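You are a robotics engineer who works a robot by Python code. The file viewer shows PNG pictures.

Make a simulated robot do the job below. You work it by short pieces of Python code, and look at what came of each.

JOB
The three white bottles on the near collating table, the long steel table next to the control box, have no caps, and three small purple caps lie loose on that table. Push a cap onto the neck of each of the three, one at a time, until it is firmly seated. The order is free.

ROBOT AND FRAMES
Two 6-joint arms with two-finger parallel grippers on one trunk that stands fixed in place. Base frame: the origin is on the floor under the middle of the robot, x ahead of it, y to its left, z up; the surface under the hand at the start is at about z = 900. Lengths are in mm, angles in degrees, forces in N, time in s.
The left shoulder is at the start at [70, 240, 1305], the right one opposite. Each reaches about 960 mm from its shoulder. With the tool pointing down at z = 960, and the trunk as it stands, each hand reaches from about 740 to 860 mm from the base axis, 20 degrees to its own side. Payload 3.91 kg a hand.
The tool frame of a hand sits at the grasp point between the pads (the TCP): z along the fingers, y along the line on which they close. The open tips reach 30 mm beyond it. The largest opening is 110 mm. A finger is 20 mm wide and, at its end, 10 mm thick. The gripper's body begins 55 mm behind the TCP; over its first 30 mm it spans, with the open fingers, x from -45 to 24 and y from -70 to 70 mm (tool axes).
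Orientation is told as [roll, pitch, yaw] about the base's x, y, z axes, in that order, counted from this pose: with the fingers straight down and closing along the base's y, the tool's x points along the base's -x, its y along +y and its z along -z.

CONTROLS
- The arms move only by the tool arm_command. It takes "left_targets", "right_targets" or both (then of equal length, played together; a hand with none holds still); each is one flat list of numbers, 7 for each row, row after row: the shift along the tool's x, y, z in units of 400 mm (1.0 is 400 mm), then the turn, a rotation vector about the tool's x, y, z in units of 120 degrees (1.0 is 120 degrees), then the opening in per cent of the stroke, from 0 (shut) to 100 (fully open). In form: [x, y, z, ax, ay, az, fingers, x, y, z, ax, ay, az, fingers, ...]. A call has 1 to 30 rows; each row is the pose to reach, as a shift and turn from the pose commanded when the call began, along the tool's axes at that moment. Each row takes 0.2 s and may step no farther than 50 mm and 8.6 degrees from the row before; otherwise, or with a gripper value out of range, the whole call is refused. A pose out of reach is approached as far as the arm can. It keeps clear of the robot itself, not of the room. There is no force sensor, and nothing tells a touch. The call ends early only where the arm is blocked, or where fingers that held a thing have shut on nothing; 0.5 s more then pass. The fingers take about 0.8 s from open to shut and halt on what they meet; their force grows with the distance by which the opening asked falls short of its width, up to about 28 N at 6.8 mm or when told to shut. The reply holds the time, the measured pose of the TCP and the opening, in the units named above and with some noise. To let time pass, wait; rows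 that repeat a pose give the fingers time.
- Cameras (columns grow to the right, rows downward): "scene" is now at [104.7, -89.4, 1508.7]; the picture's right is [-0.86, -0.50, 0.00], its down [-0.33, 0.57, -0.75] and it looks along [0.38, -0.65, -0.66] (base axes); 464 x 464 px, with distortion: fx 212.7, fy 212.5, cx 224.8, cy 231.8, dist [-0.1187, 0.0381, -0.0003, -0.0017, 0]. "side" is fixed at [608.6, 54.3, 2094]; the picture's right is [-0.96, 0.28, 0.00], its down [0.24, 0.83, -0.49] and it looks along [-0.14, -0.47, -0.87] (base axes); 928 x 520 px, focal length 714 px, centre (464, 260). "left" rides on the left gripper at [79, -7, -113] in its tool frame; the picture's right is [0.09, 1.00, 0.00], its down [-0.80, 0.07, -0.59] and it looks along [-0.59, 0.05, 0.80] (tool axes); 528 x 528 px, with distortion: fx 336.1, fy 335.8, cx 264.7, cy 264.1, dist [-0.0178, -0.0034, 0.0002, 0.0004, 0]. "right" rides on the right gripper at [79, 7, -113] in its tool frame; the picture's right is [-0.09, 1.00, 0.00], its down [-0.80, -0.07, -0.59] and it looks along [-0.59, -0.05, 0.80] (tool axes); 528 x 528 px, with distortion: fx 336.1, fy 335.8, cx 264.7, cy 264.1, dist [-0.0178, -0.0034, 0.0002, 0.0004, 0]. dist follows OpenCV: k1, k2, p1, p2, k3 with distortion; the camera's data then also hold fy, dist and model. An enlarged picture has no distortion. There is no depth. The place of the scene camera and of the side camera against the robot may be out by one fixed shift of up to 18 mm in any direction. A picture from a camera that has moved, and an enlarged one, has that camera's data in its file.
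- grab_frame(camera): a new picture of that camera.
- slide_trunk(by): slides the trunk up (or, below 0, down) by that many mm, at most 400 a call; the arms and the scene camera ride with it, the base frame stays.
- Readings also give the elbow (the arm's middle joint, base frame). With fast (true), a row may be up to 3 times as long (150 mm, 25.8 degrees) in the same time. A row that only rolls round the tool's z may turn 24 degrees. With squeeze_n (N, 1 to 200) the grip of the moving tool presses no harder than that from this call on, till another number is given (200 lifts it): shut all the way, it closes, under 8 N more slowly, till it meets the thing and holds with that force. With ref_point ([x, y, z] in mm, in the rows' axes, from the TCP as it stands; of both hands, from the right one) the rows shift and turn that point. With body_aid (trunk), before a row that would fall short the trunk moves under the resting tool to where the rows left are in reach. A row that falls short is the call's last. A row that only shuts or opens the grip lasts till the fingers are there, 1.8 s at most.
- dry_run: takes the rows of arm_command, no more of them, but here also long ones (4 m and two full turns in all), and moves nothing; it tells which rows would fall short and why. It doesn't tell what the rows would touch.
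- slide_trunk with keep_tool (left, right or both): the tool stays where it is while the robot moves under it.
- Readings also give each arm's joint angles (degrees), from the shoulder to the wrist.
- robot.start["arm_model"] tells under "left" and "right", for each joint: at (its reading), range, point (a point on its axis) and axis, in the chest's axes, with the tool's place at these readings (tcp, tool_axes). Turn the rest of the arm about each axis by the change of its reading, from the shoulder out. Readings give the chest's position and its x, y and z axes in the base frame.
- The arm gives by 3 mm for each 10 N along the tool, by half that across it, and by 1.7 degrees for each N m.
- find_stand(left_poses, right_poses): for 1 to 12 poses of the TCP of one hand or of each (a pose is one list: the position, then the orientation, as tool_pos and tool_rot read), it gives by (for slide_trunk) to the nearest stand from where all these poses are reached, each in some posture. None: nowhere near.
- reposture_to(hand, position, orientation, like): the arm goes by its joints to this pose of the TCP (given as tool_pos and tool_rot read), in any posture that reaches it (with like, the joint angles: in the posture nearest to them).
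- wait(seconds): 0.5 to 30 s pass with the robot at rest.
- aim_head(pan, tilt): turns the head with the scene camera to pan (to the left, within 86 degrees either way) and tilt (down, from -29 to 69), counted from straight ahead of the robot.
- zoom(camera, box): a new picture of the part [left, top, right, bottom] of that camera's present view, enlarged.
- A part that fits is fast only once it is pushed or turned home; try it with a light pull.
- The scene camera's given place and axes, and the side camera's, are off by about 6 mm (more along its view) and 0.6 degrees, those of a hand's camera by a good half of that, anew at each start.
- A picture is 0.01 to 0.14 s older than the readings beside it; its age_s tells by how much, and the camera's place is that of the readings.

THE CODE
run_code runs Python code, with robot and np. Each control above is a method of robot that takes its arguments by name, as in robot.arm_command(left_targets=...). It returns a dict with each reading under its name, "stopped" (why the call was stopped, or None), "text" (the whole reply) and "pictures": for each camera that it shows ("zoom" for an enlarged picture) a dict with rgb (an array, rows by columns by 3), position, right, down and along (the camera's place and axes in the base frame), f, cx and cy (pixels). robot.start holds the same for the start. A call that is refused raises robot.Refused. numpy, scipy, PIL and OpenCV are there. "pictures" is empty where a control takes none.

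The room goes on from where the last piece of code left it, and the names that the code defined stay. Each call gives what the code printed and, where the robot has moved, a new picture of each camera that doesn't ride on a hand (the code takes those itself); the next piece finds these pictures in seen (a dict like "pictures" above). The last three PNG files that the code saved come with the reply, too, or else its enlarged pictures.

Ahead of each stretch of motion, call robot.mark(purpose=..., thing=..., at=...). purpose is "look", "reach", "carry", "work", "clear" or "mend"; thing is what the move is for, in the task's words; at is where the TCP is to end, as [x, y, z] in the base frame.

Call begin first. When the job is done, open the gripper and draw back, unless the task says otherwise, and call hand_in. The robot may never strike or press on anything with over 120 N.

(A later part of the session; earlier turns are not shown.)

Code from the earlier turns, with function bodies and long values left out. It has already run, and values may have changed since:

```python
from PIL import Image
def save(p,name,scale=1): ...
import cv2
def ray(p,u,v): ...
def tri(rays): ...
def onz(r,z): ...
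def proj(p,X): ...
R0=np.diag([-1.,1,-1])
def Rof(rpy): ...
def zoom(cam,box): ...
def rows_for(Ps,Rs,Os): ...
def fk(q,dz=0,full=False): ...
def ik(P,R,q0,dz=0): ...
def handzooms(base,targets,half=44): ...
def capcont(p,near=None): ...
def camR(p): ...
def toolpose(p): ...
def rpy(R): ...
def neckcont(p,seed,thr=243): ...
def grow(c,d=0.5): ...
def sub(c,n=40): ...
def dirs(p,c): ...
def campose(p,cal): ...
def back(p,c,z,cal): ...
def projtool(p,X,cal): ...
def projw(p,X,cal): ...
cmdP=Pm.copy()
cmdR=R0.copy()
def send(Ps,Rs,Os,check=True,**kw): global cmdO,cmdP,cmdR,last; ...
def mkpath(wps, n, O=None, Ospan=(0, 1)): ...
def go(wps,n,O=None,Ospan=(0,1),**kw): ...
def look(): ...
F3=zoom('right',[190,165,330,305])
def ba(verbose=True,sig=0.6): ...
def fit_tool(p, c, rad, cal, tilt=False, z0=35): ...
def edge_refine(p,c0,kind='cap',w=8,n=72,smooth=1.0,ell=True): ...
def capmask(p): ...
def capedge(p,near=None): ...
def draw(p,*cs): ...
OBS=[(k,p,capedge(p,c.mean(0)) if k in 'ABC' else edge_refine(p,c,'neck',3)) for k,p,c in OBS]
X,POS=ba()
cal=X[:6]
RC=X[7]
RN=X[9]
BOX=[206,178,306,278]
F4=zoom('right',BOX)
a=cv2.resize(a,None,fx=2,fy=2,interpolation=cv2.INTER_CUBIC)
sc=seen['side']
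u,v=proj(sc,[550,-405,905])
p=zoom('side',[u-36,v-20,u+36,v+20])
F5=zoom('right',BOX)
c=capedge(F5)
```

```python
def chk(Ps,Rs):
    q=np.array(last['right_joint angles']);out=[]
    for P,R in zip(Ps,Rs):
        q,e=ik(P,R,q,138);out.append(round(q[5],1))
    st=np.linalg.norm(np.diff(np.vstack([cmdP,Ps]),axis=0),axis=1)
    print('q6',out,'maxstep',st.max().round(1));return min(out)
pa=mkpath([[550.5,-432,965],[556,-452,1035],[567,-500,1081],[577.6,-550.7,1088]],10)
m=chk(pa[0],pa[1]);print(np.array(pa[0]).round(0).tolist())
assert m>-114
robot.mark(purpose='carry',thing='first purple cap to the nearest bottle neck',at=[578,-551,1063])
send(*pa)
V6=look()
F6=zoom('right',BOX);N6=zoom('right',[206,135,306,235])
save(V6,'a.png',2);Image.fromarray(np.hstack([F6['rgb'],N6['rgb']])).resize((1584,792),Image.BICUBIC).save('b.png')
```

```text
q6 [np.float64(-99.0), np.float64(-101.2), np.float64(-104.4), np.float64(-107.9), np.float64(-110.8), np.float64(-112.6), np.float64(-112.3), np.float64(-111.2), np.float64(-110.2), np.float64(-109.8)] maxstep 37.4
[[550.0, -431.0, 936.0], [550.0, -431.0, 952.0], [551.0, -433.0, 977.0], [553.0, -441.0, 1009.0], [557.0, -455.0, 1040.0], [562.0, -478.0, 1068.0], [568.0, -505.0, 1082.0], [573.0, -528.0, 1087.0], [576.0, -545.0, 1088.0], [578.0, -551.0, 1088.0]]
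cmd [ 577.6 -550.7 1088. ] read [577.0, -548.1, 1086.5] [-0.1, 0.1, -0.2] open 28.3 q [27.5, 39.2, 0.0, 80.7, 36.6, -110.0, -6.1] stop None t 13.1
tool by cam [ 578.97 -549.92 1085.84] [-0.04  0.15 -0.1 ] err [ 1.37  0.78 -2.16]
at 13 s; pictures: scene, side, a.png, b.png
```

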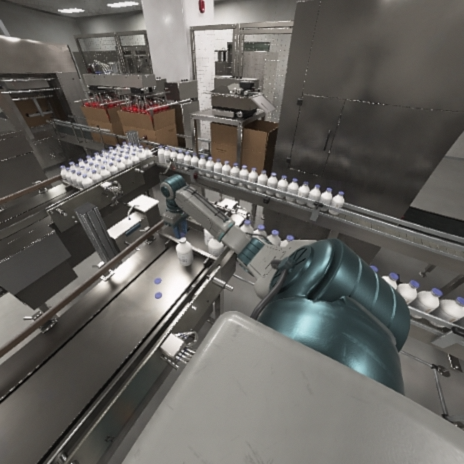

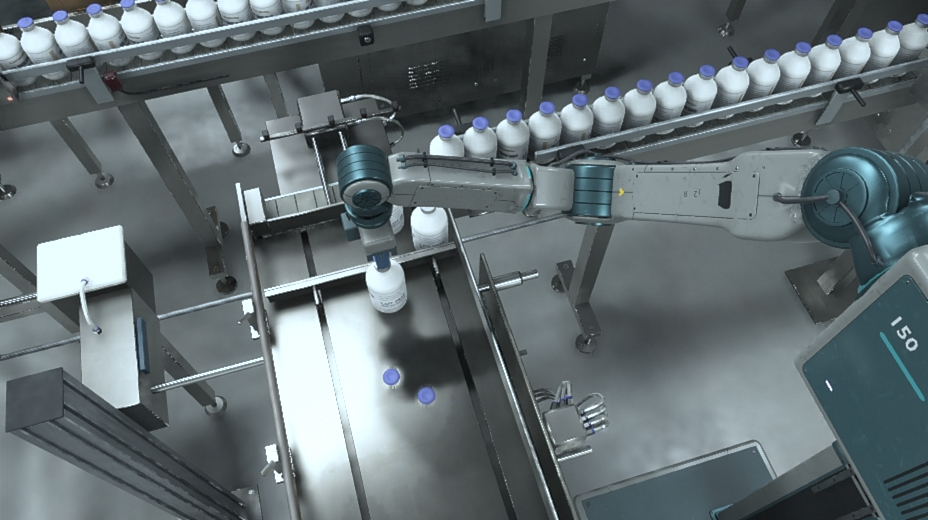

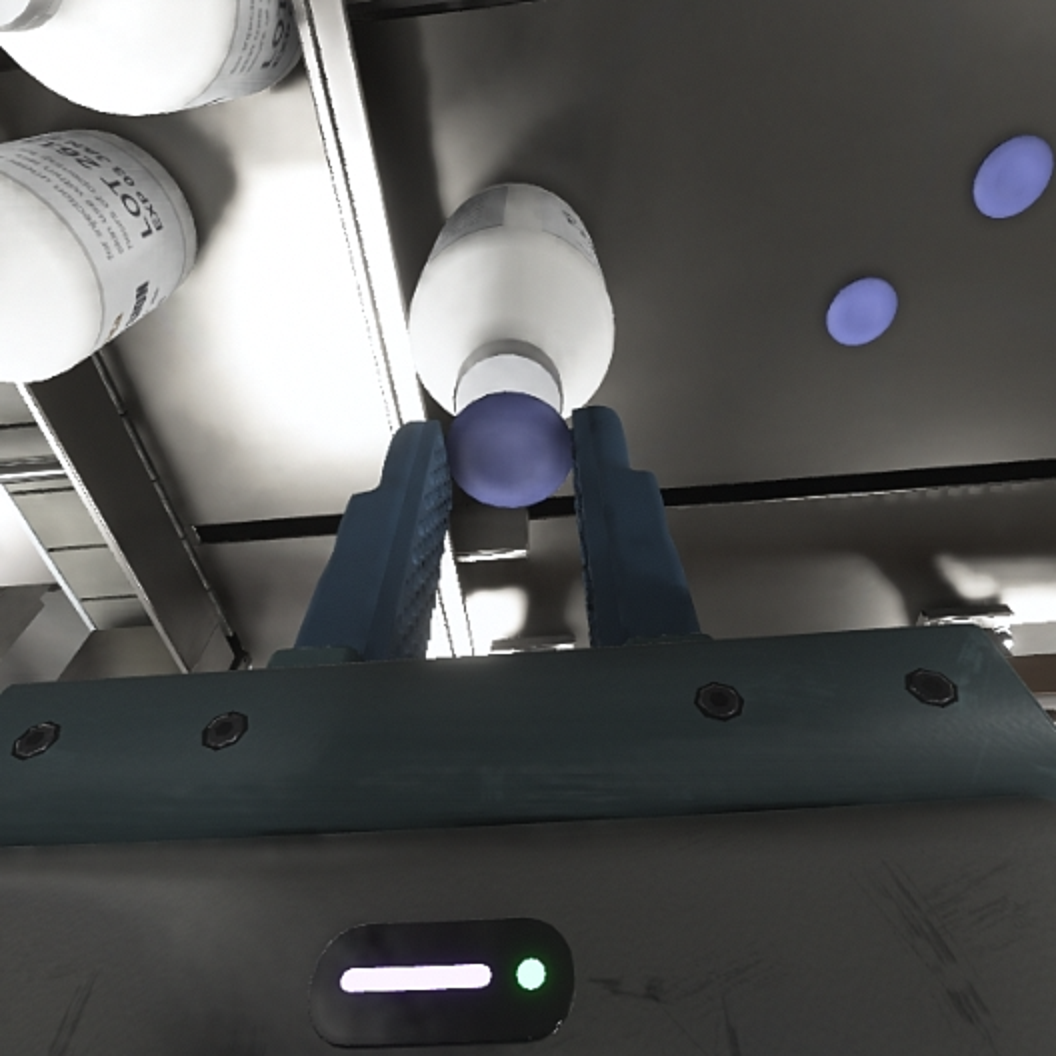

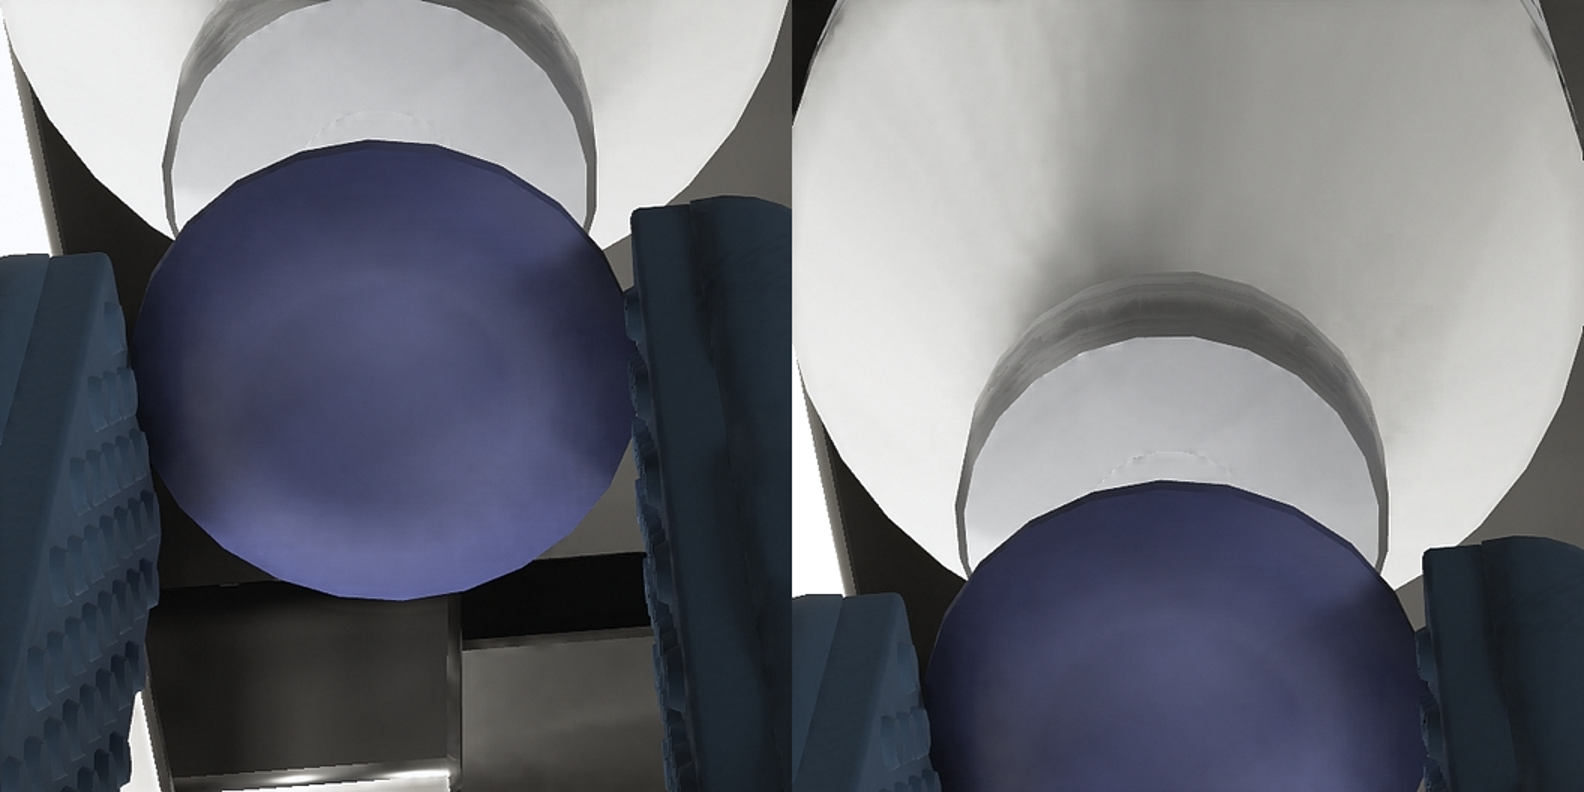

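```python
def circ(C,rad,n=96):
    t=np.linspace(0,2*np.pi,n,endpoint=False);return np.array(C[:3])+rad*np.c_[np.cos(t),np.sin(t),0*t],np.degrees((t+np.pi)%(2*np.pi)-np.pi)
def meas_cap(p,C0=(-0.5,0,28.9),w=6):
    C=np.array(C0,float)
    for ww in (w,3):
        W,a=circ(C,RC);c=edge_refine(p,projtool(p,W,cal),'cap',ww,ell=False)
        ok=(abs(abs(a)-90)>22);c=c[ok]
        C,s=fit_tool(p,c,RC,cal)
    return C,s,c
def meas_neck(p,C0,amax=95,w=14):
    C=np.array(C0,float)
    for ww in (w,5,3):
        W,a=circ(C,RN);c=edge_refine(p,projtool(p,W,cal),'neck',ww,ell=False)
        c=c[abs(a)<amax];C,s=fit_tool(p,c,RN,cal,z0=C0[2])
    return C,s,c
Cc,s,c=meas_cap(F6);print('cap',Cc,s,fit_tool(F6,c,RC,cal,True))
Cn,s,cn=meas_neck(N6,[0,-0.5,54]);print('neck',Cn,s,fit_tool(N6,cn,RN,cal,True))
Image.fromarray(np.hstack([draw(F6,c),draw(N6,cn)])).resize((1584,792),Image.BICUBIC).save('b.png')
H6=handzooms(V6,{k:[*POS[k],902] for k in 'BC'})
OBS+=[('1',N6,cn),('B',H6['B'],capedge(H6['B'])),('A',F4,capedge(F4))]
X2,POS2=ba()
print(fit_tool(N6,cn,X2[9],X2[:6]),fit_tool(F6,c,X2[7],X2[:6]))
sc=seen['scene'];u,v=proj(sc,[576,-548,1055]);p=zoom('scene',[u-20,v-20,u+20,v+20]);save(p,'c.png',2)
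```

```text
cap [ 0.72  0.01 27.8 ] 0.086 (array([ 0.26, -0.05, 28.65, -0.93, -0.46]), 0.07)
neck [-0.14 -1.04 55.07] 0.044 (array([-0.16, -1.05, 55.05, -0.33, -0.17]), 0.044)
A 0.02 0.06 | B 0.03 0.06 | C 0.03 0.06 | A 0.02 0.05 | B 0.0 0.05 | C -0.02 0.08 | A 0.0 0.06 | B 0.01 0.07 | 1 -0.0 0.06 | 1 0.0 0.06 | 2 0.01 0.06 | A -0.01 0.04 | C -0.01 0.04 | 1 -0.0 0.04 | B -0.0 0.05 | A 0.0 0.04 | [-0.01 -0.11] [0.01 0.  ] [-0.03  0.04] [ 0.03 -0.16] [0.02 0.  ] [-0.02  0.17] [0.   0.05] 
cal [ 0.18  0.21 -0.03 -1.83  3.3   6.46] cap z,r [900.31  15.  ] neck z,r [1031.96   13.85] w,off [9.69 0.8 ]
[ 341.9 -504.4 1283.2] [ 0.01 -0.02 -0.    0.25 -0.35  0.3 ]
[ 342.2 -503.7 1420.9] [-0.02 -0.01  0.   -0.29 -0.47  0.02]
[ 425.5 -417.8 1149.1] [ 0.01  0.01 -0.01 -0.38  0.21  0.81]
[ 470.3 -423.5 1043.2] [ 0.    0.01  0.   -0.34  0.64  0.33]
[ 471.8 -423.1 1055.5] [-0.   -0.    0.02  0.48 -0.09 -0.64]
[ 499.5 -541.9 1199.7] [ 0.01  0.02 -0.    0.25  0.08 -0.78]
{'1': array([ 578.53, -550.84]), '2': array([ 474.4 , -642.19]), 'A': array([ 550.73, -430.83]), 'B': array([ 610.76, -400.65]), 'C': array([ 560.5 , -350.67])}
(array([-0.03, -1.03, 54.87]), 0.044) (array([ 0.73,  0.01, 27.77]), 0.085)
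at 13 s; pictures: b.png, c.png
```

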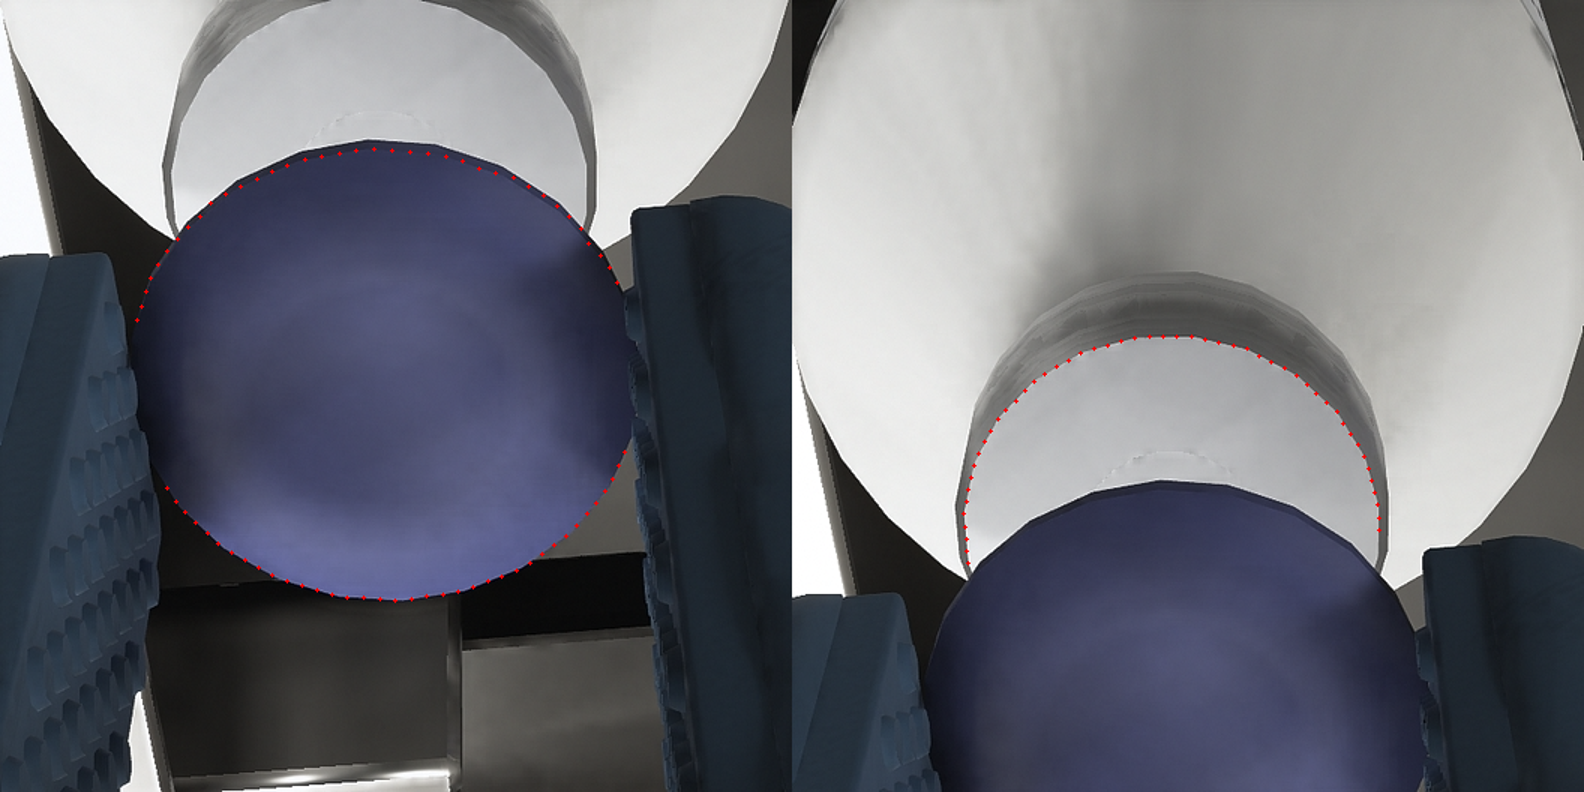

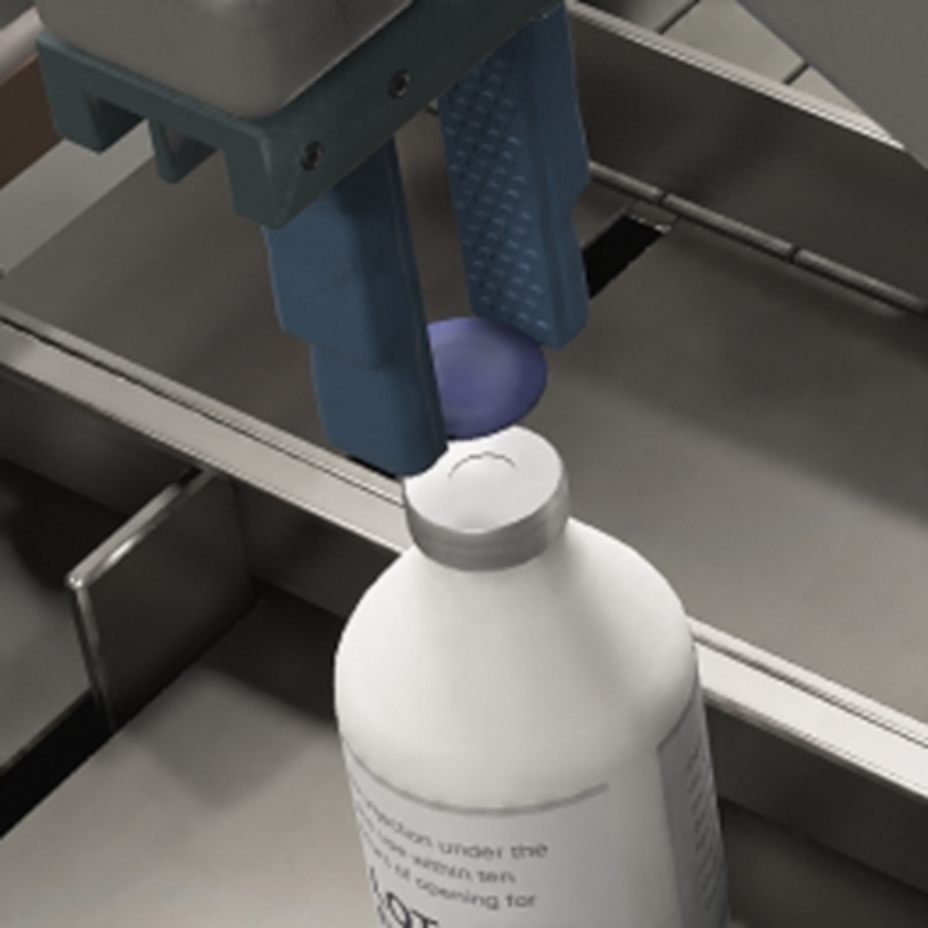

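```python
X,POS=X2,POS2;cal=X[:6];RC=X[7];RN=X[9]
Cn=fit_tool(N6,cn,RN,cal)[0]
# flange's lower edge, for later checks
def flange_pts(p,C,dz,rad,w,amax=60):
    W,a=circ(np.array(C)+[0,0,dz],rad);q=dict(p);q['rgb']=255-p['rgb']
    return edge_refine(q,projtool(p,W,cal),'neck',w,ell=False)[abs(a)<amax]
cf=flange_pts(N6,Cn,10,14.4,8,70)
for rad in (14.0,14.2,14.4,14.6): print(rad,fit_tool(N6,cf,rad,cal,z0=65)[0]-Cn,fit_tool(N6,cf,rad,cal,z0=65)[1])
go([[578.0,-551.6,1075],[578.0,-551.6,1064.5]],4)
V7=look();B2=[206,165,306,265];F7=zoom('right',B2)
Cc,s,c=meas_cap(F7,(0.3,0,28.6));print('cap',Cc,s,fit_tool(F7,c,RC,cal,True))
Image.fromarray(np.hstack([draw(N6,cf),draw(F7,c)])).resize((1584,792),Image.BICUBIC).save('b.png')
p=zoom('scene',[u-20,v-20,u+20,v+20]);save(p,'c.png',2)
```

```text
14.0 [ 4.15  0.88 -1.29] 0.209
14.2 [3.1  0.72 0.99] 0.212
14.4 [2.05 0.56 3.27] 0.215
14.6 [1.   0.4  5.55] 0.218
cmd [ 578.  -551.6 1064.5] read [578.3, -551.5, 1065.5] [-0.1, 0.1, -0.2] open 28.3 q [26.5, 38.4, 0.0, 78.6, 35.6, -107.3, -7.2] stop None t 14.3
tool by cam [ 579.98 -551.79 1064.26] [-0.1  -0.   -0.07] err [ 1.98 -0.19 -0.24]
cap [ 1.56  0.15 26.68] 0.161 (array([ 0.11, -0.03, 29.4 , -3.15, -0.85]), 0.076)
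at 14 s; pictures: scene, side, b.png, c.png
```

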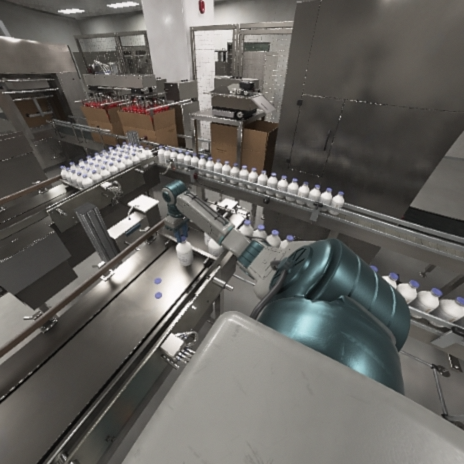

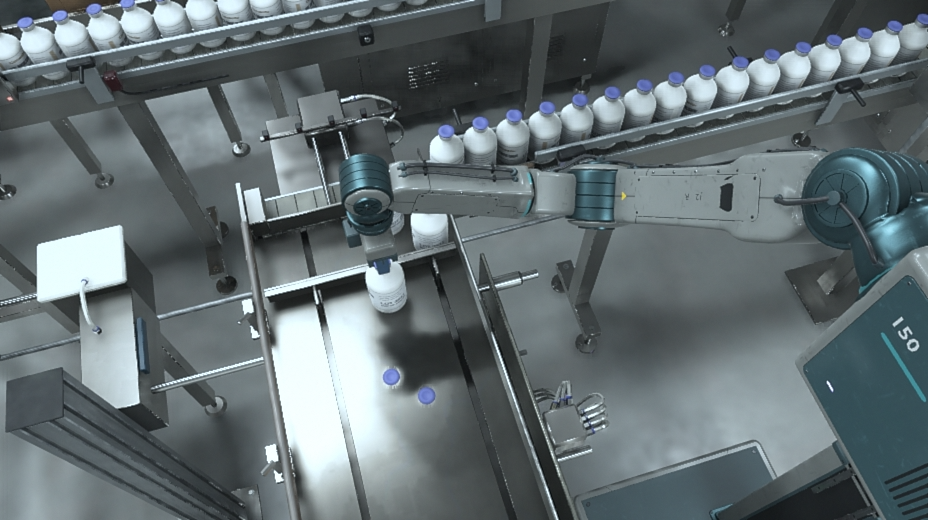

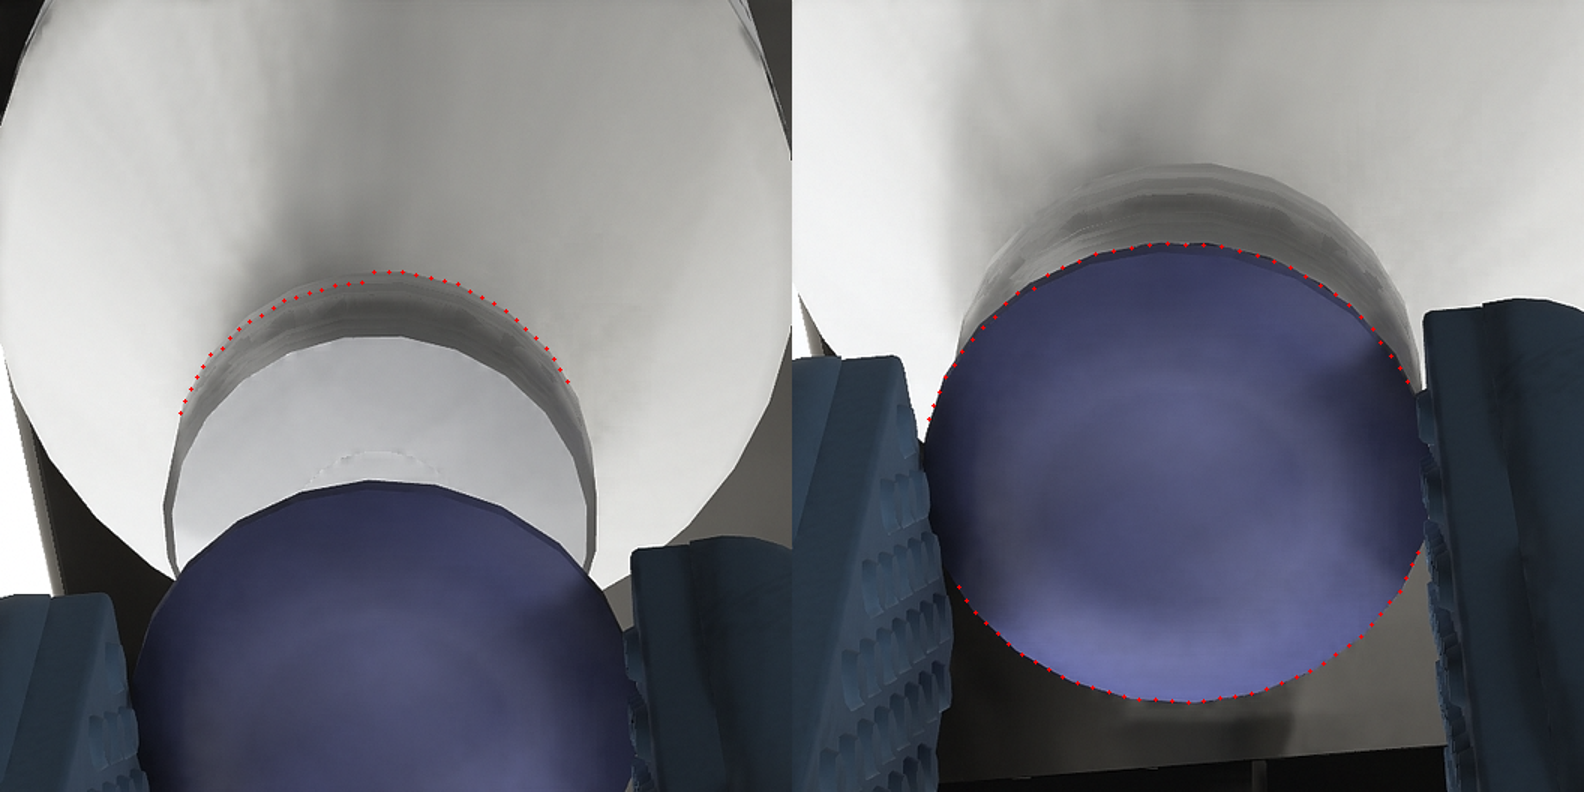

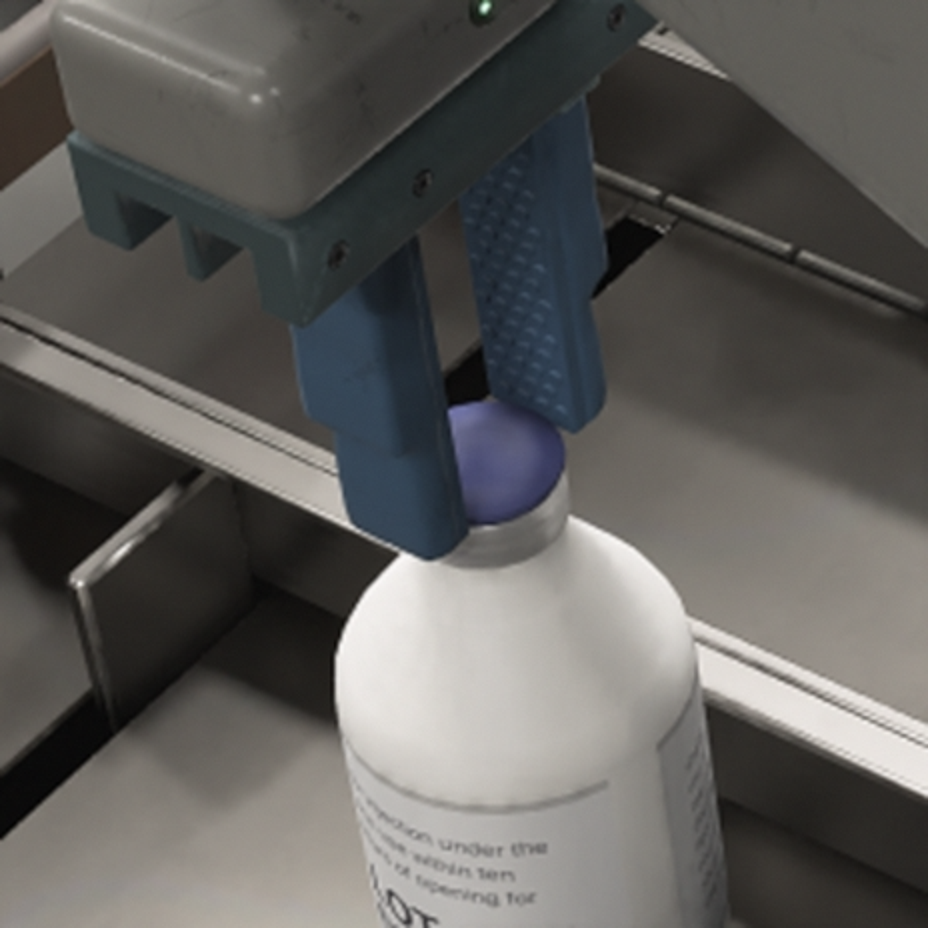

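```python
for D in (8,9,10,11,12):
    a=projtool(N6,circ(Cn+[0,0,D],14.4,360)[0],cal);b=projtool(F7,circ(np.array([0.37,-0.13,31.4+D]),14.4,360)[0],cal)
    print(D,a[a[:,1].argmin()],b[b[:,1].argmin()])
H7=handzooms(V7,{k:[*POS[k],902] for k in 'B'})
print(fit_tool(H6['B'],capedge(H6['B']),RC,cal,z0=180),fit_tool(H7['B'],capedge(H7['B']),RC,cal,z0=160))
def over(p,circles,sc=2):
    im=cv2.resize(p['rgb'],None,fx=sc,fy=sc,interpolation=cv2.INTER_CUBIC)
    for (C,rad),col in zip(circles,[(255,0,0),(0,200,0),(255,160,0),(0,255,255)]):
        for q in (projtool(p,circ(C,rad,60)[0],cal)+0.5)*sc-0.5: cv2.circle(im,(int(round(q[0])),int(round(q[1]))),1,col,-1)
    return im
Image.fromarray(over(N6,[(Cn+[0,0,9.5],14.4),(Cn+[0,0,0.5],14.4),([0.2,0,28.7],RC)])).save('a.png')
Image.fromarray(over(F7,[([0.37,-0.13,40.9],14.4),([0.37,-0.13,31.9],14.4),([0.2,0,28.7],RC)])).save('b.png')
```

```text
8 [252.02 187.56] [255.34 121.27]
9 [252.25 183.88] [255.59 116.65]
10 [252.48 180.22] [255.83 112.07]
11 [252.72 176.6 ] [256.08 107.54]
12 [252.95 173.02] [256.32 103.06]
(array([-32.28, 149.25, 186.04]), 0.044) (array([-31.77, 150.98, 164.4 ]), 0.042)
at 14 s; pictures: a.png, b.png
```

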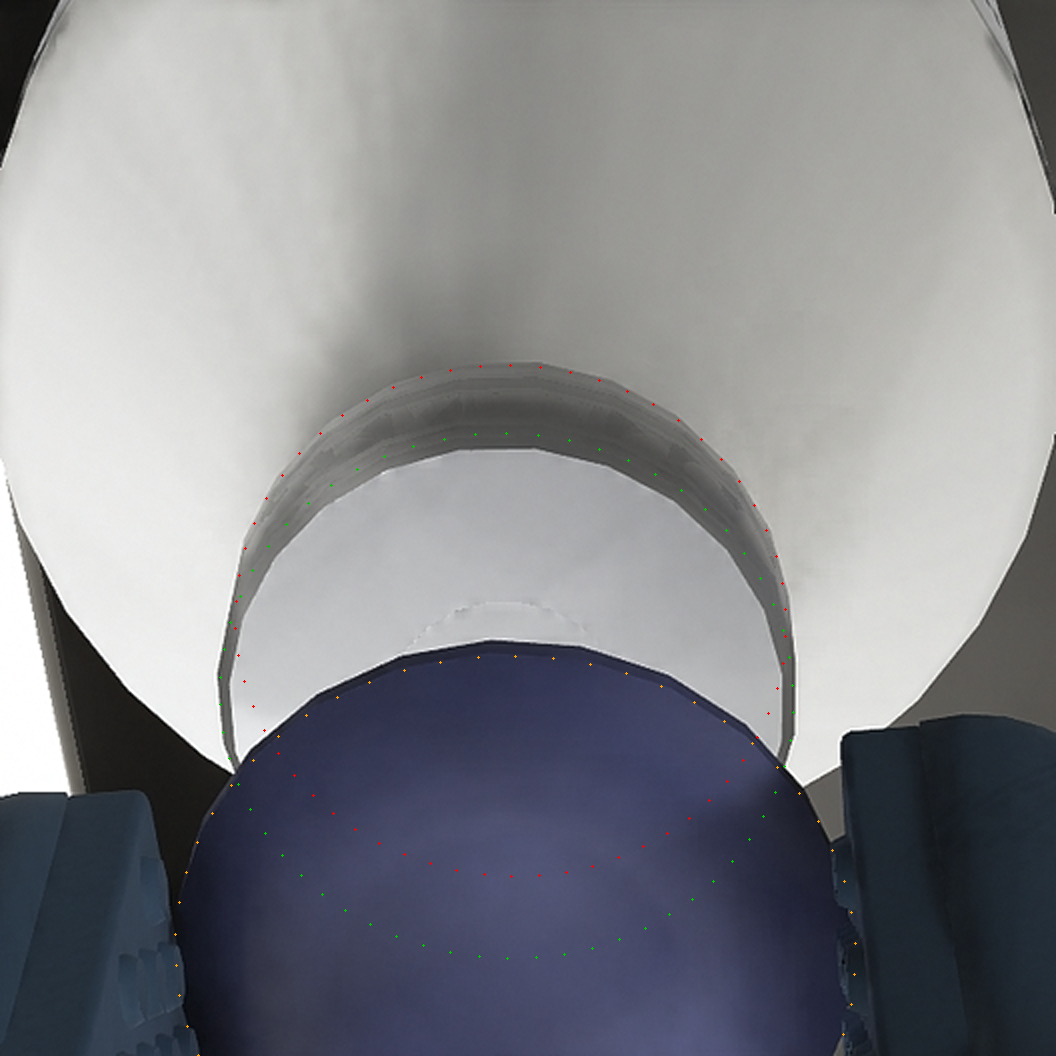

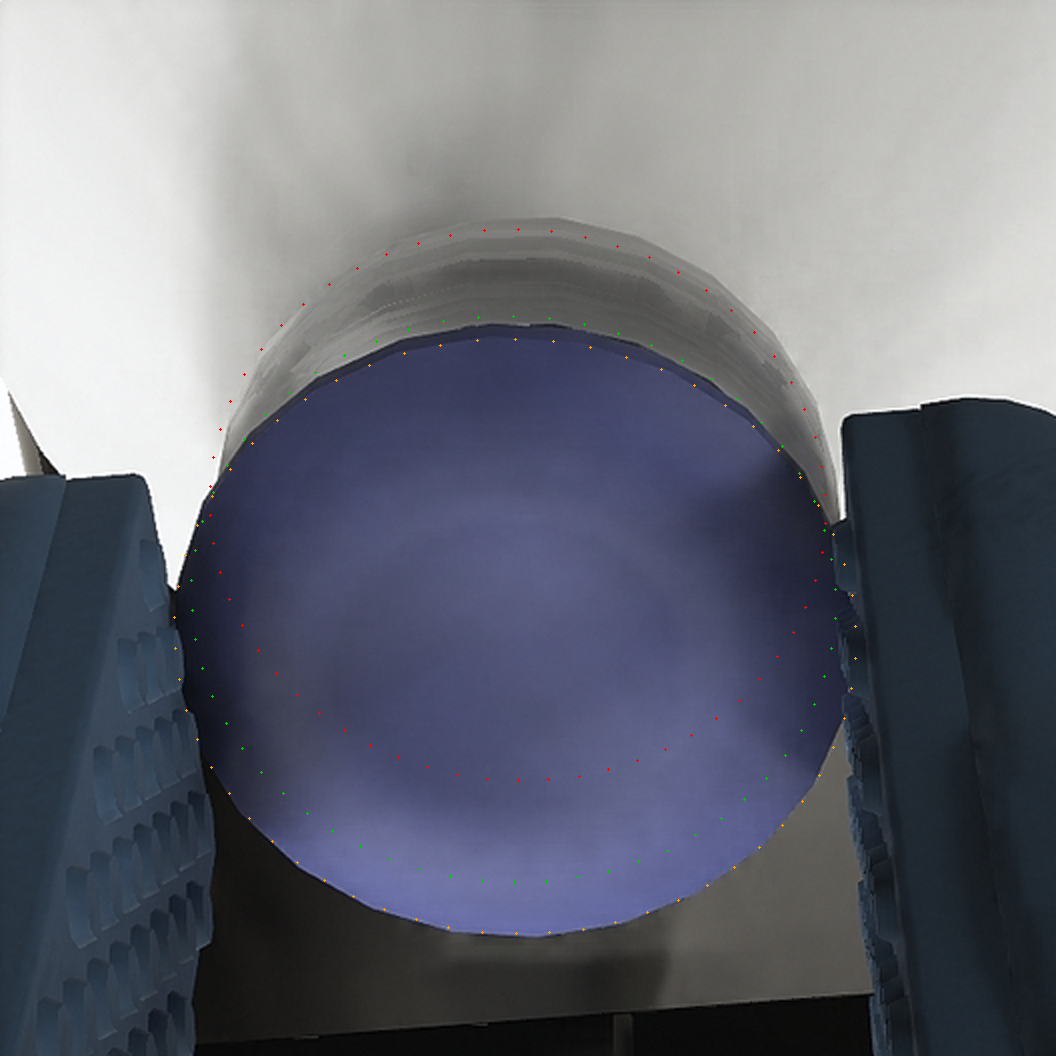

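```python
robot.mark(purpose='work',thing='press first cap onto the bottle neck',at=[578,-551,1061])
Ps=[[578.0,-551.2,z] for z in (1062.5,1060.5,1058,1056,1054.5,1054.5)]
send(Ps,[R0]*6,[0]*6)
V8=look();F8=zoom('right',B2)
Cc,s,c=meas_cap(F8,(0.3,0,28.6),12);print('cap',Cc,s,fit_tool(F8,c,RC,cal,True))
H8=handzooms(V8,{k:[*POS[k],902] for k in 'B'});print(fit_tool(H8['B'],capedge(H8['B']),RC,cal,z0=160))
Image.fromarray(over(F8,[([0.2,0,39.9],14.4),([0.2,0,28.7],RC)])).save('b.png')
p=zoom('scene',[u-20,v-20,u+20,v+20]);save(p,'c.png',2)
```

```text
cmd [ 578.  -551.2 1054.5] read [577.7, -551.1, 1063.9] [-0.1, -0.4, -0.1] open 28.4 q [26.4, 38.3, 0.0, 78.2, 35.6, -106.6, -7.4] stop None t 15.6
tool by cam [ 578.74 -551.18 1063.73] [-0.14 -0.33 -0.08] err [0.74 0.02 9.23]
cap [ 1.21  0.13 27.19] 0.123 (array([ 0.1 , -0.02, 29.25, -2.33, -0.3 ]), 0.07)
(array([-31.42, 150.74, 163.42]), 0.055)
at 16 s; pictures: scene, side, b.png, c.png
```

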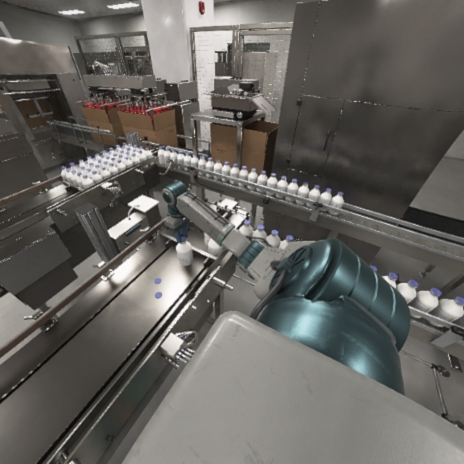

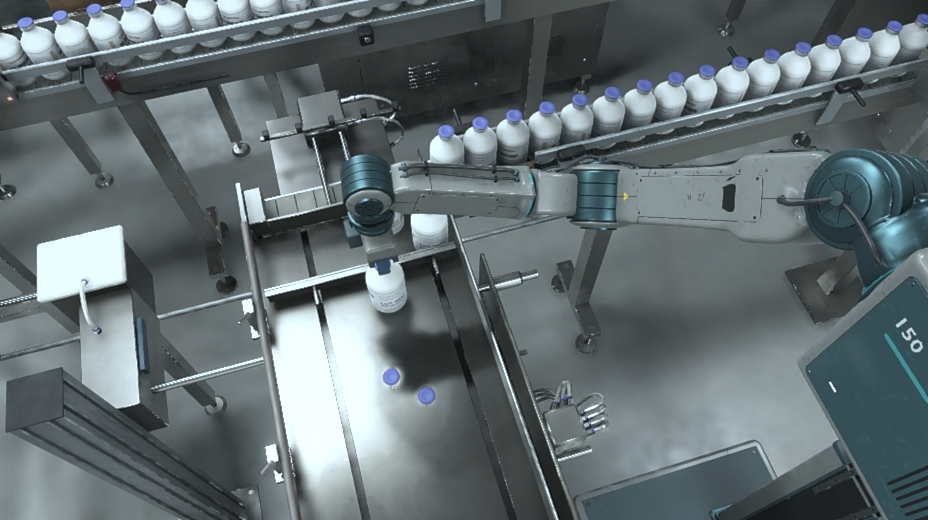

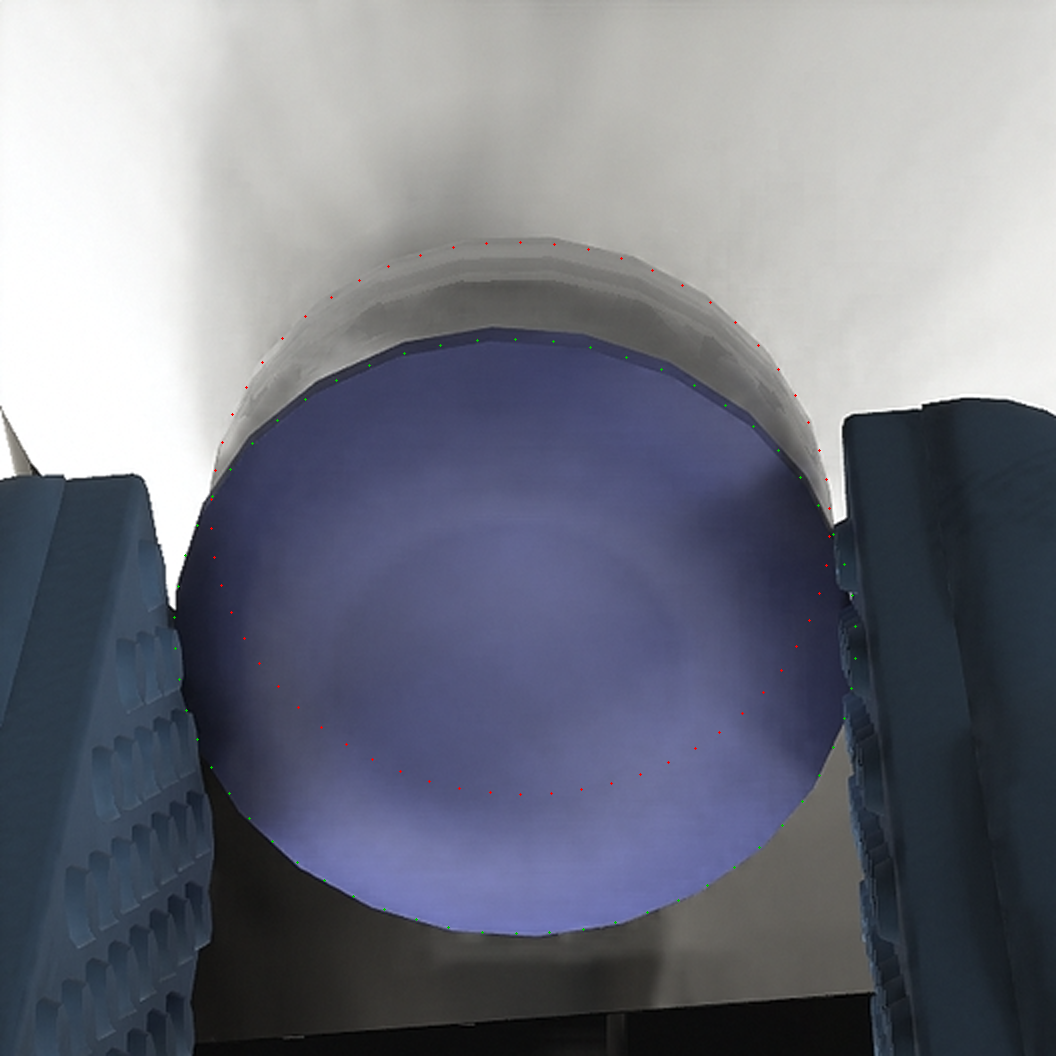

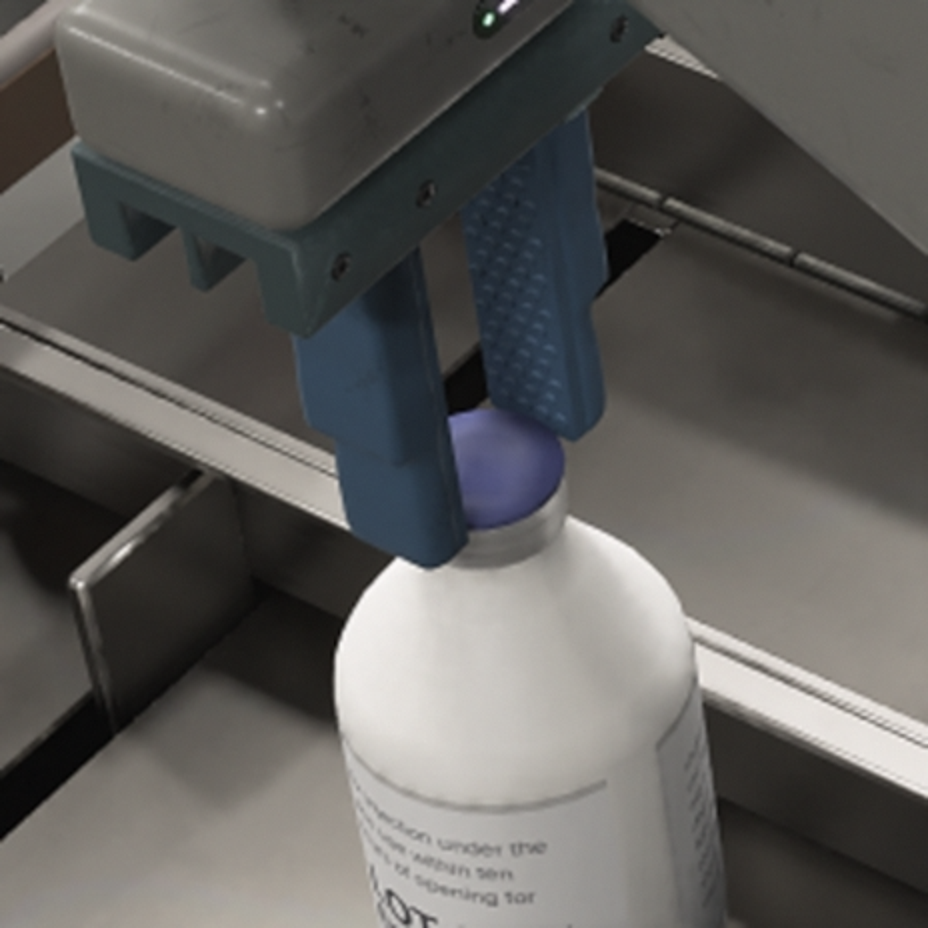

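```python
robot.mark(purpose='work',thing='check first cap with a light pull',at=[578,-551,1067])
Ps=[[578.0,-551.2,z] for z in (1059,1063,1065.5,1067)]
send(Ps,[R0]*4,[0]*4)
V9=look();F9=zoom('right',B2)
Cc,s,c=meas_cap(F9,(0.3,0,28.6),12);print('cap',Cc,s,fit_tool(F9,c,RC,cal,True))
H9=handzooms(V9,{k:[*POS[k],902] for k in 'B'});print(fit_tool(H9['B'],capedge(H9['B']),RC,cal,z0=160))
Image.fromarray(over(F9,[([0.2,0,39.9],14.4),([0.2,0,28.7],RC)])).save('b.png')
p=zoom('scene',[u-20,v-20,u+20,v+20]);save(p,'c.png',2)
```

```text
cmd [ 578.  -551.2 1067. ] read [576.5, -551.7, 1065.3] [-0.1, 0.1, -0.2] open 28.3 q [26.4, 38.6, 0.0, 79.1, 35.8, -107.5, -6.9] stop None t 16.9
tool by cam [ 577.29 -552.03 1065.55] [-0.06  0.15 -0.09] err [-0.71 -0.83 -1.45]
cap [ 1.32  0.1  27.01] 0.133 (array([ 0.16, -0.05, 29.17, -2.5 , -0.44]), 0.073)
(array([-32.42, 152.3 , 165.02]), 0.047)
at 17 s; pictures: scene, side, b.png, c.png
```

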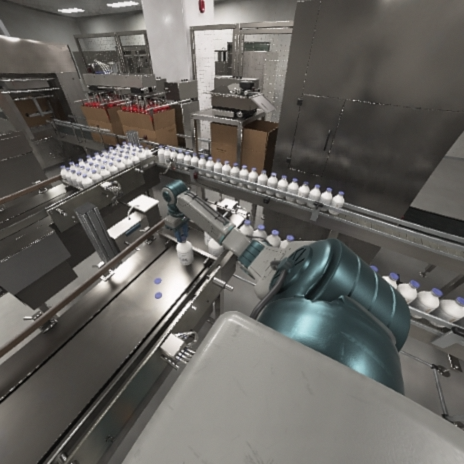

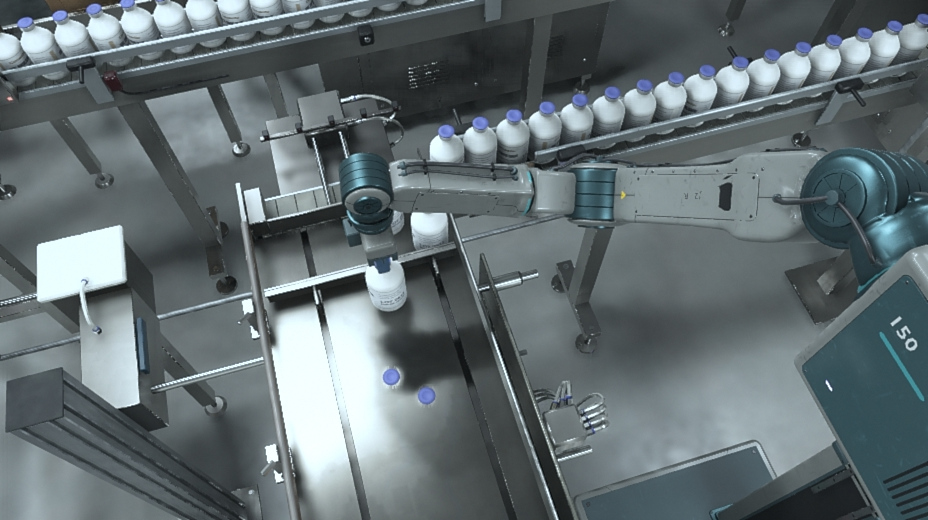

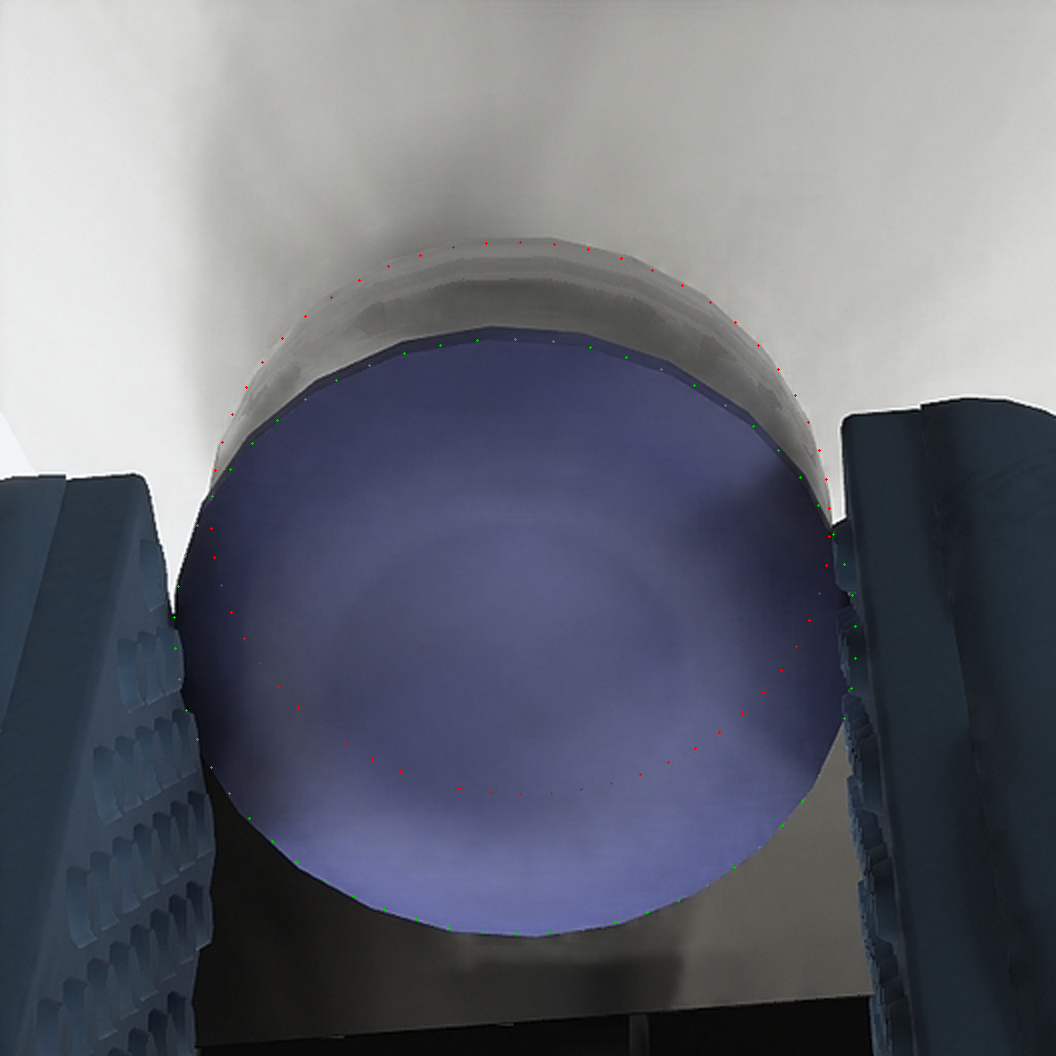

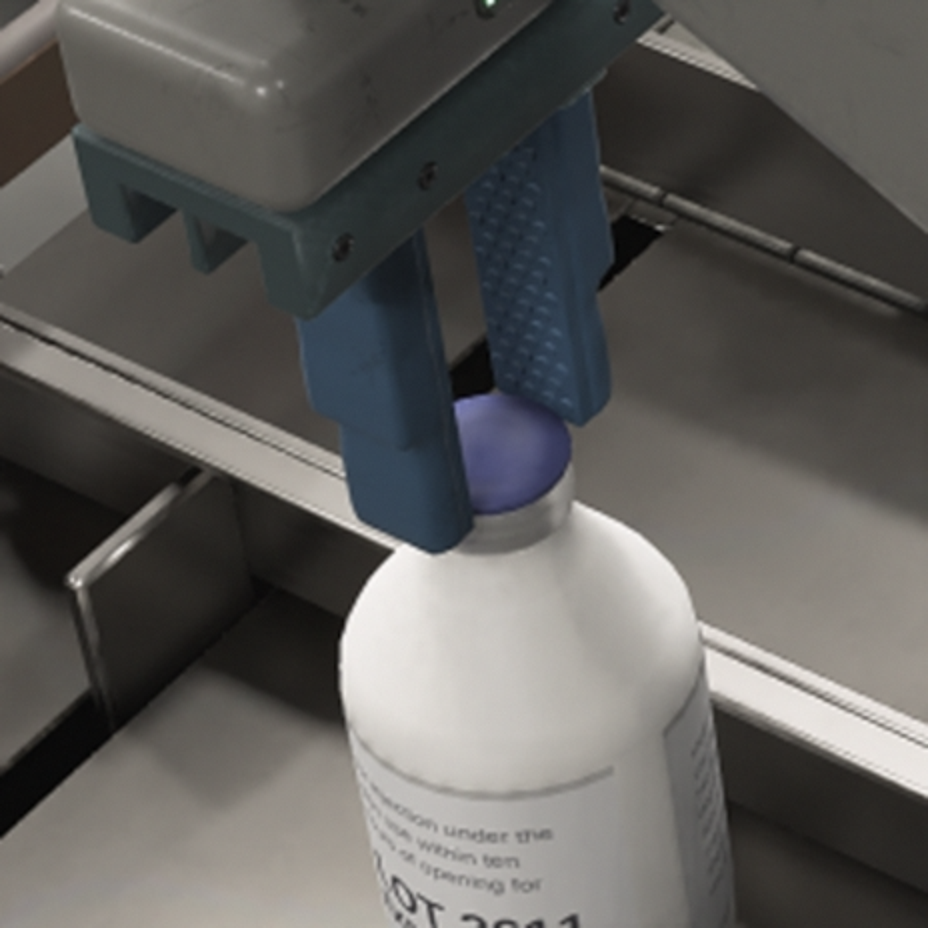

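```python
robot.mark(purpose='clear',thing='first capped bottle',at=[580,-549,1078])
send([[578.3,-551,1064.5],[578.4,-550.8,1062.6],[578.4,-550.8,1062.6],[578.4,-550.8,1062.6]],[R0]*4,[0,0,0,38])
Fa=zoom('right',B2)
Cc,s,c=meas_cap(Fa,(0.3,0,28.6),12);print('cap',Cc,s,fit_tool(Fa,c,RC,cal,True))
Image.fromarray(over(Fa,[([0.2,0,39.9],14.4),([0.2,0,28.7],RC)])).save('a.png')
assert last['right_opening']>37
robot.mark(purpose='reach',thing='second purple cap',at=[610,-401,930])
pa=mkpath([[580,-548,1079],[592,-505,1084],[605,-435,1020],[610,-402,955],[610.2,-400.7,930.2]],12)
m=chk(pa[0],pa[1]);print(np.array(pa[0]).round(0).tolist());assert m>-114
send(*pa)
Vb=look();Fb=zoom('right',BOX);c=capedge(Fb)
print(fit_tool(Fb,c,RC,cal),fit_tool(Fb,c,RC,cal,True))
Image.fromarray(draw(Fb,c)).resize((1056,1056),Image.BICUBIC).save('b.png')
sc=robot.grab_frame(camera='scene')['pictures']['scene'];u,v=proj(sc,[575,-551,1045]);p=zoom('scene',[u-12,v-12,u+12,v+12])
sd=seen['side'];u2,v2=proj(sd,[575,-551,1045]);p2=zoom('side',[u2-27,v2-15,u2+27,v2+15])
Image.fromarray(np.hstack([p['rgb'],p2['rgb'][28:492]])).save('c.png')
```

```text
cmd [ 578.4 -550.8 1062.6] read [578.3, -552.3, 1062.0] [0.0, 0.1, -0.2] open 42.7 q [26.3, 38.4, 0.0, 78.5, 35.6, -107.1, -7.3] stop None t 18.4
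cap [ 1.43  0.12 25.21] 0.125 (array([ 0.28, -0.02, 27.33, -2.42, -0.55]), 0.06)
q6 [np.float64(-107.6), np.float64(-109.0), np.float64(-110.4), np.float64(-112.3), np.float64(-112.3), np.float64(-110.3), np.float64(-107.7), np.float64(-104.9), np.float64(-102.0), np.float64(-99.4), np.float64(-97.5), np.float64(-96.9)] maxstep 36.4
[[579.0, -551.0, 1068.0], [580.0, -548.0, 1079.0], [585.0, -532.0, 1083.0], [592.0, -503.0, 1084.0], [598.0, -478.0, 1072.0], [602.0, -454.0, 1046.0], [605.0, -433.0, 1017.0], [608.0, -416.0, 991.0], [610.0, -404.0, 967.0], [610.0, -401.0, 948.0], [610.0, -401.0, 935.0], [610.0, -401.0, 930.0]]
cmd [ 610.2 -400.7  930.2] read [610.4, -400.5, 930.1] [0.0, 0.1, -0.2] open 42.7 q [24.4, 17.3, 0.0, 72.2, 15.9, -97.4, -5.1] stop None t 21.1
tool by cam [ 611.14 -400.78  929.44] [-0.02  0.22 -0.11] err [ 0.94 -0.08 -0.76]
(array([-0.03,  0.41, 29.63]), 0.042) (array([-0.13,  0.39, 29.82, -0.28,  0.03]), 0.039)
at 21 s; pictures: scene, side, a.png, b.png, c.png
```

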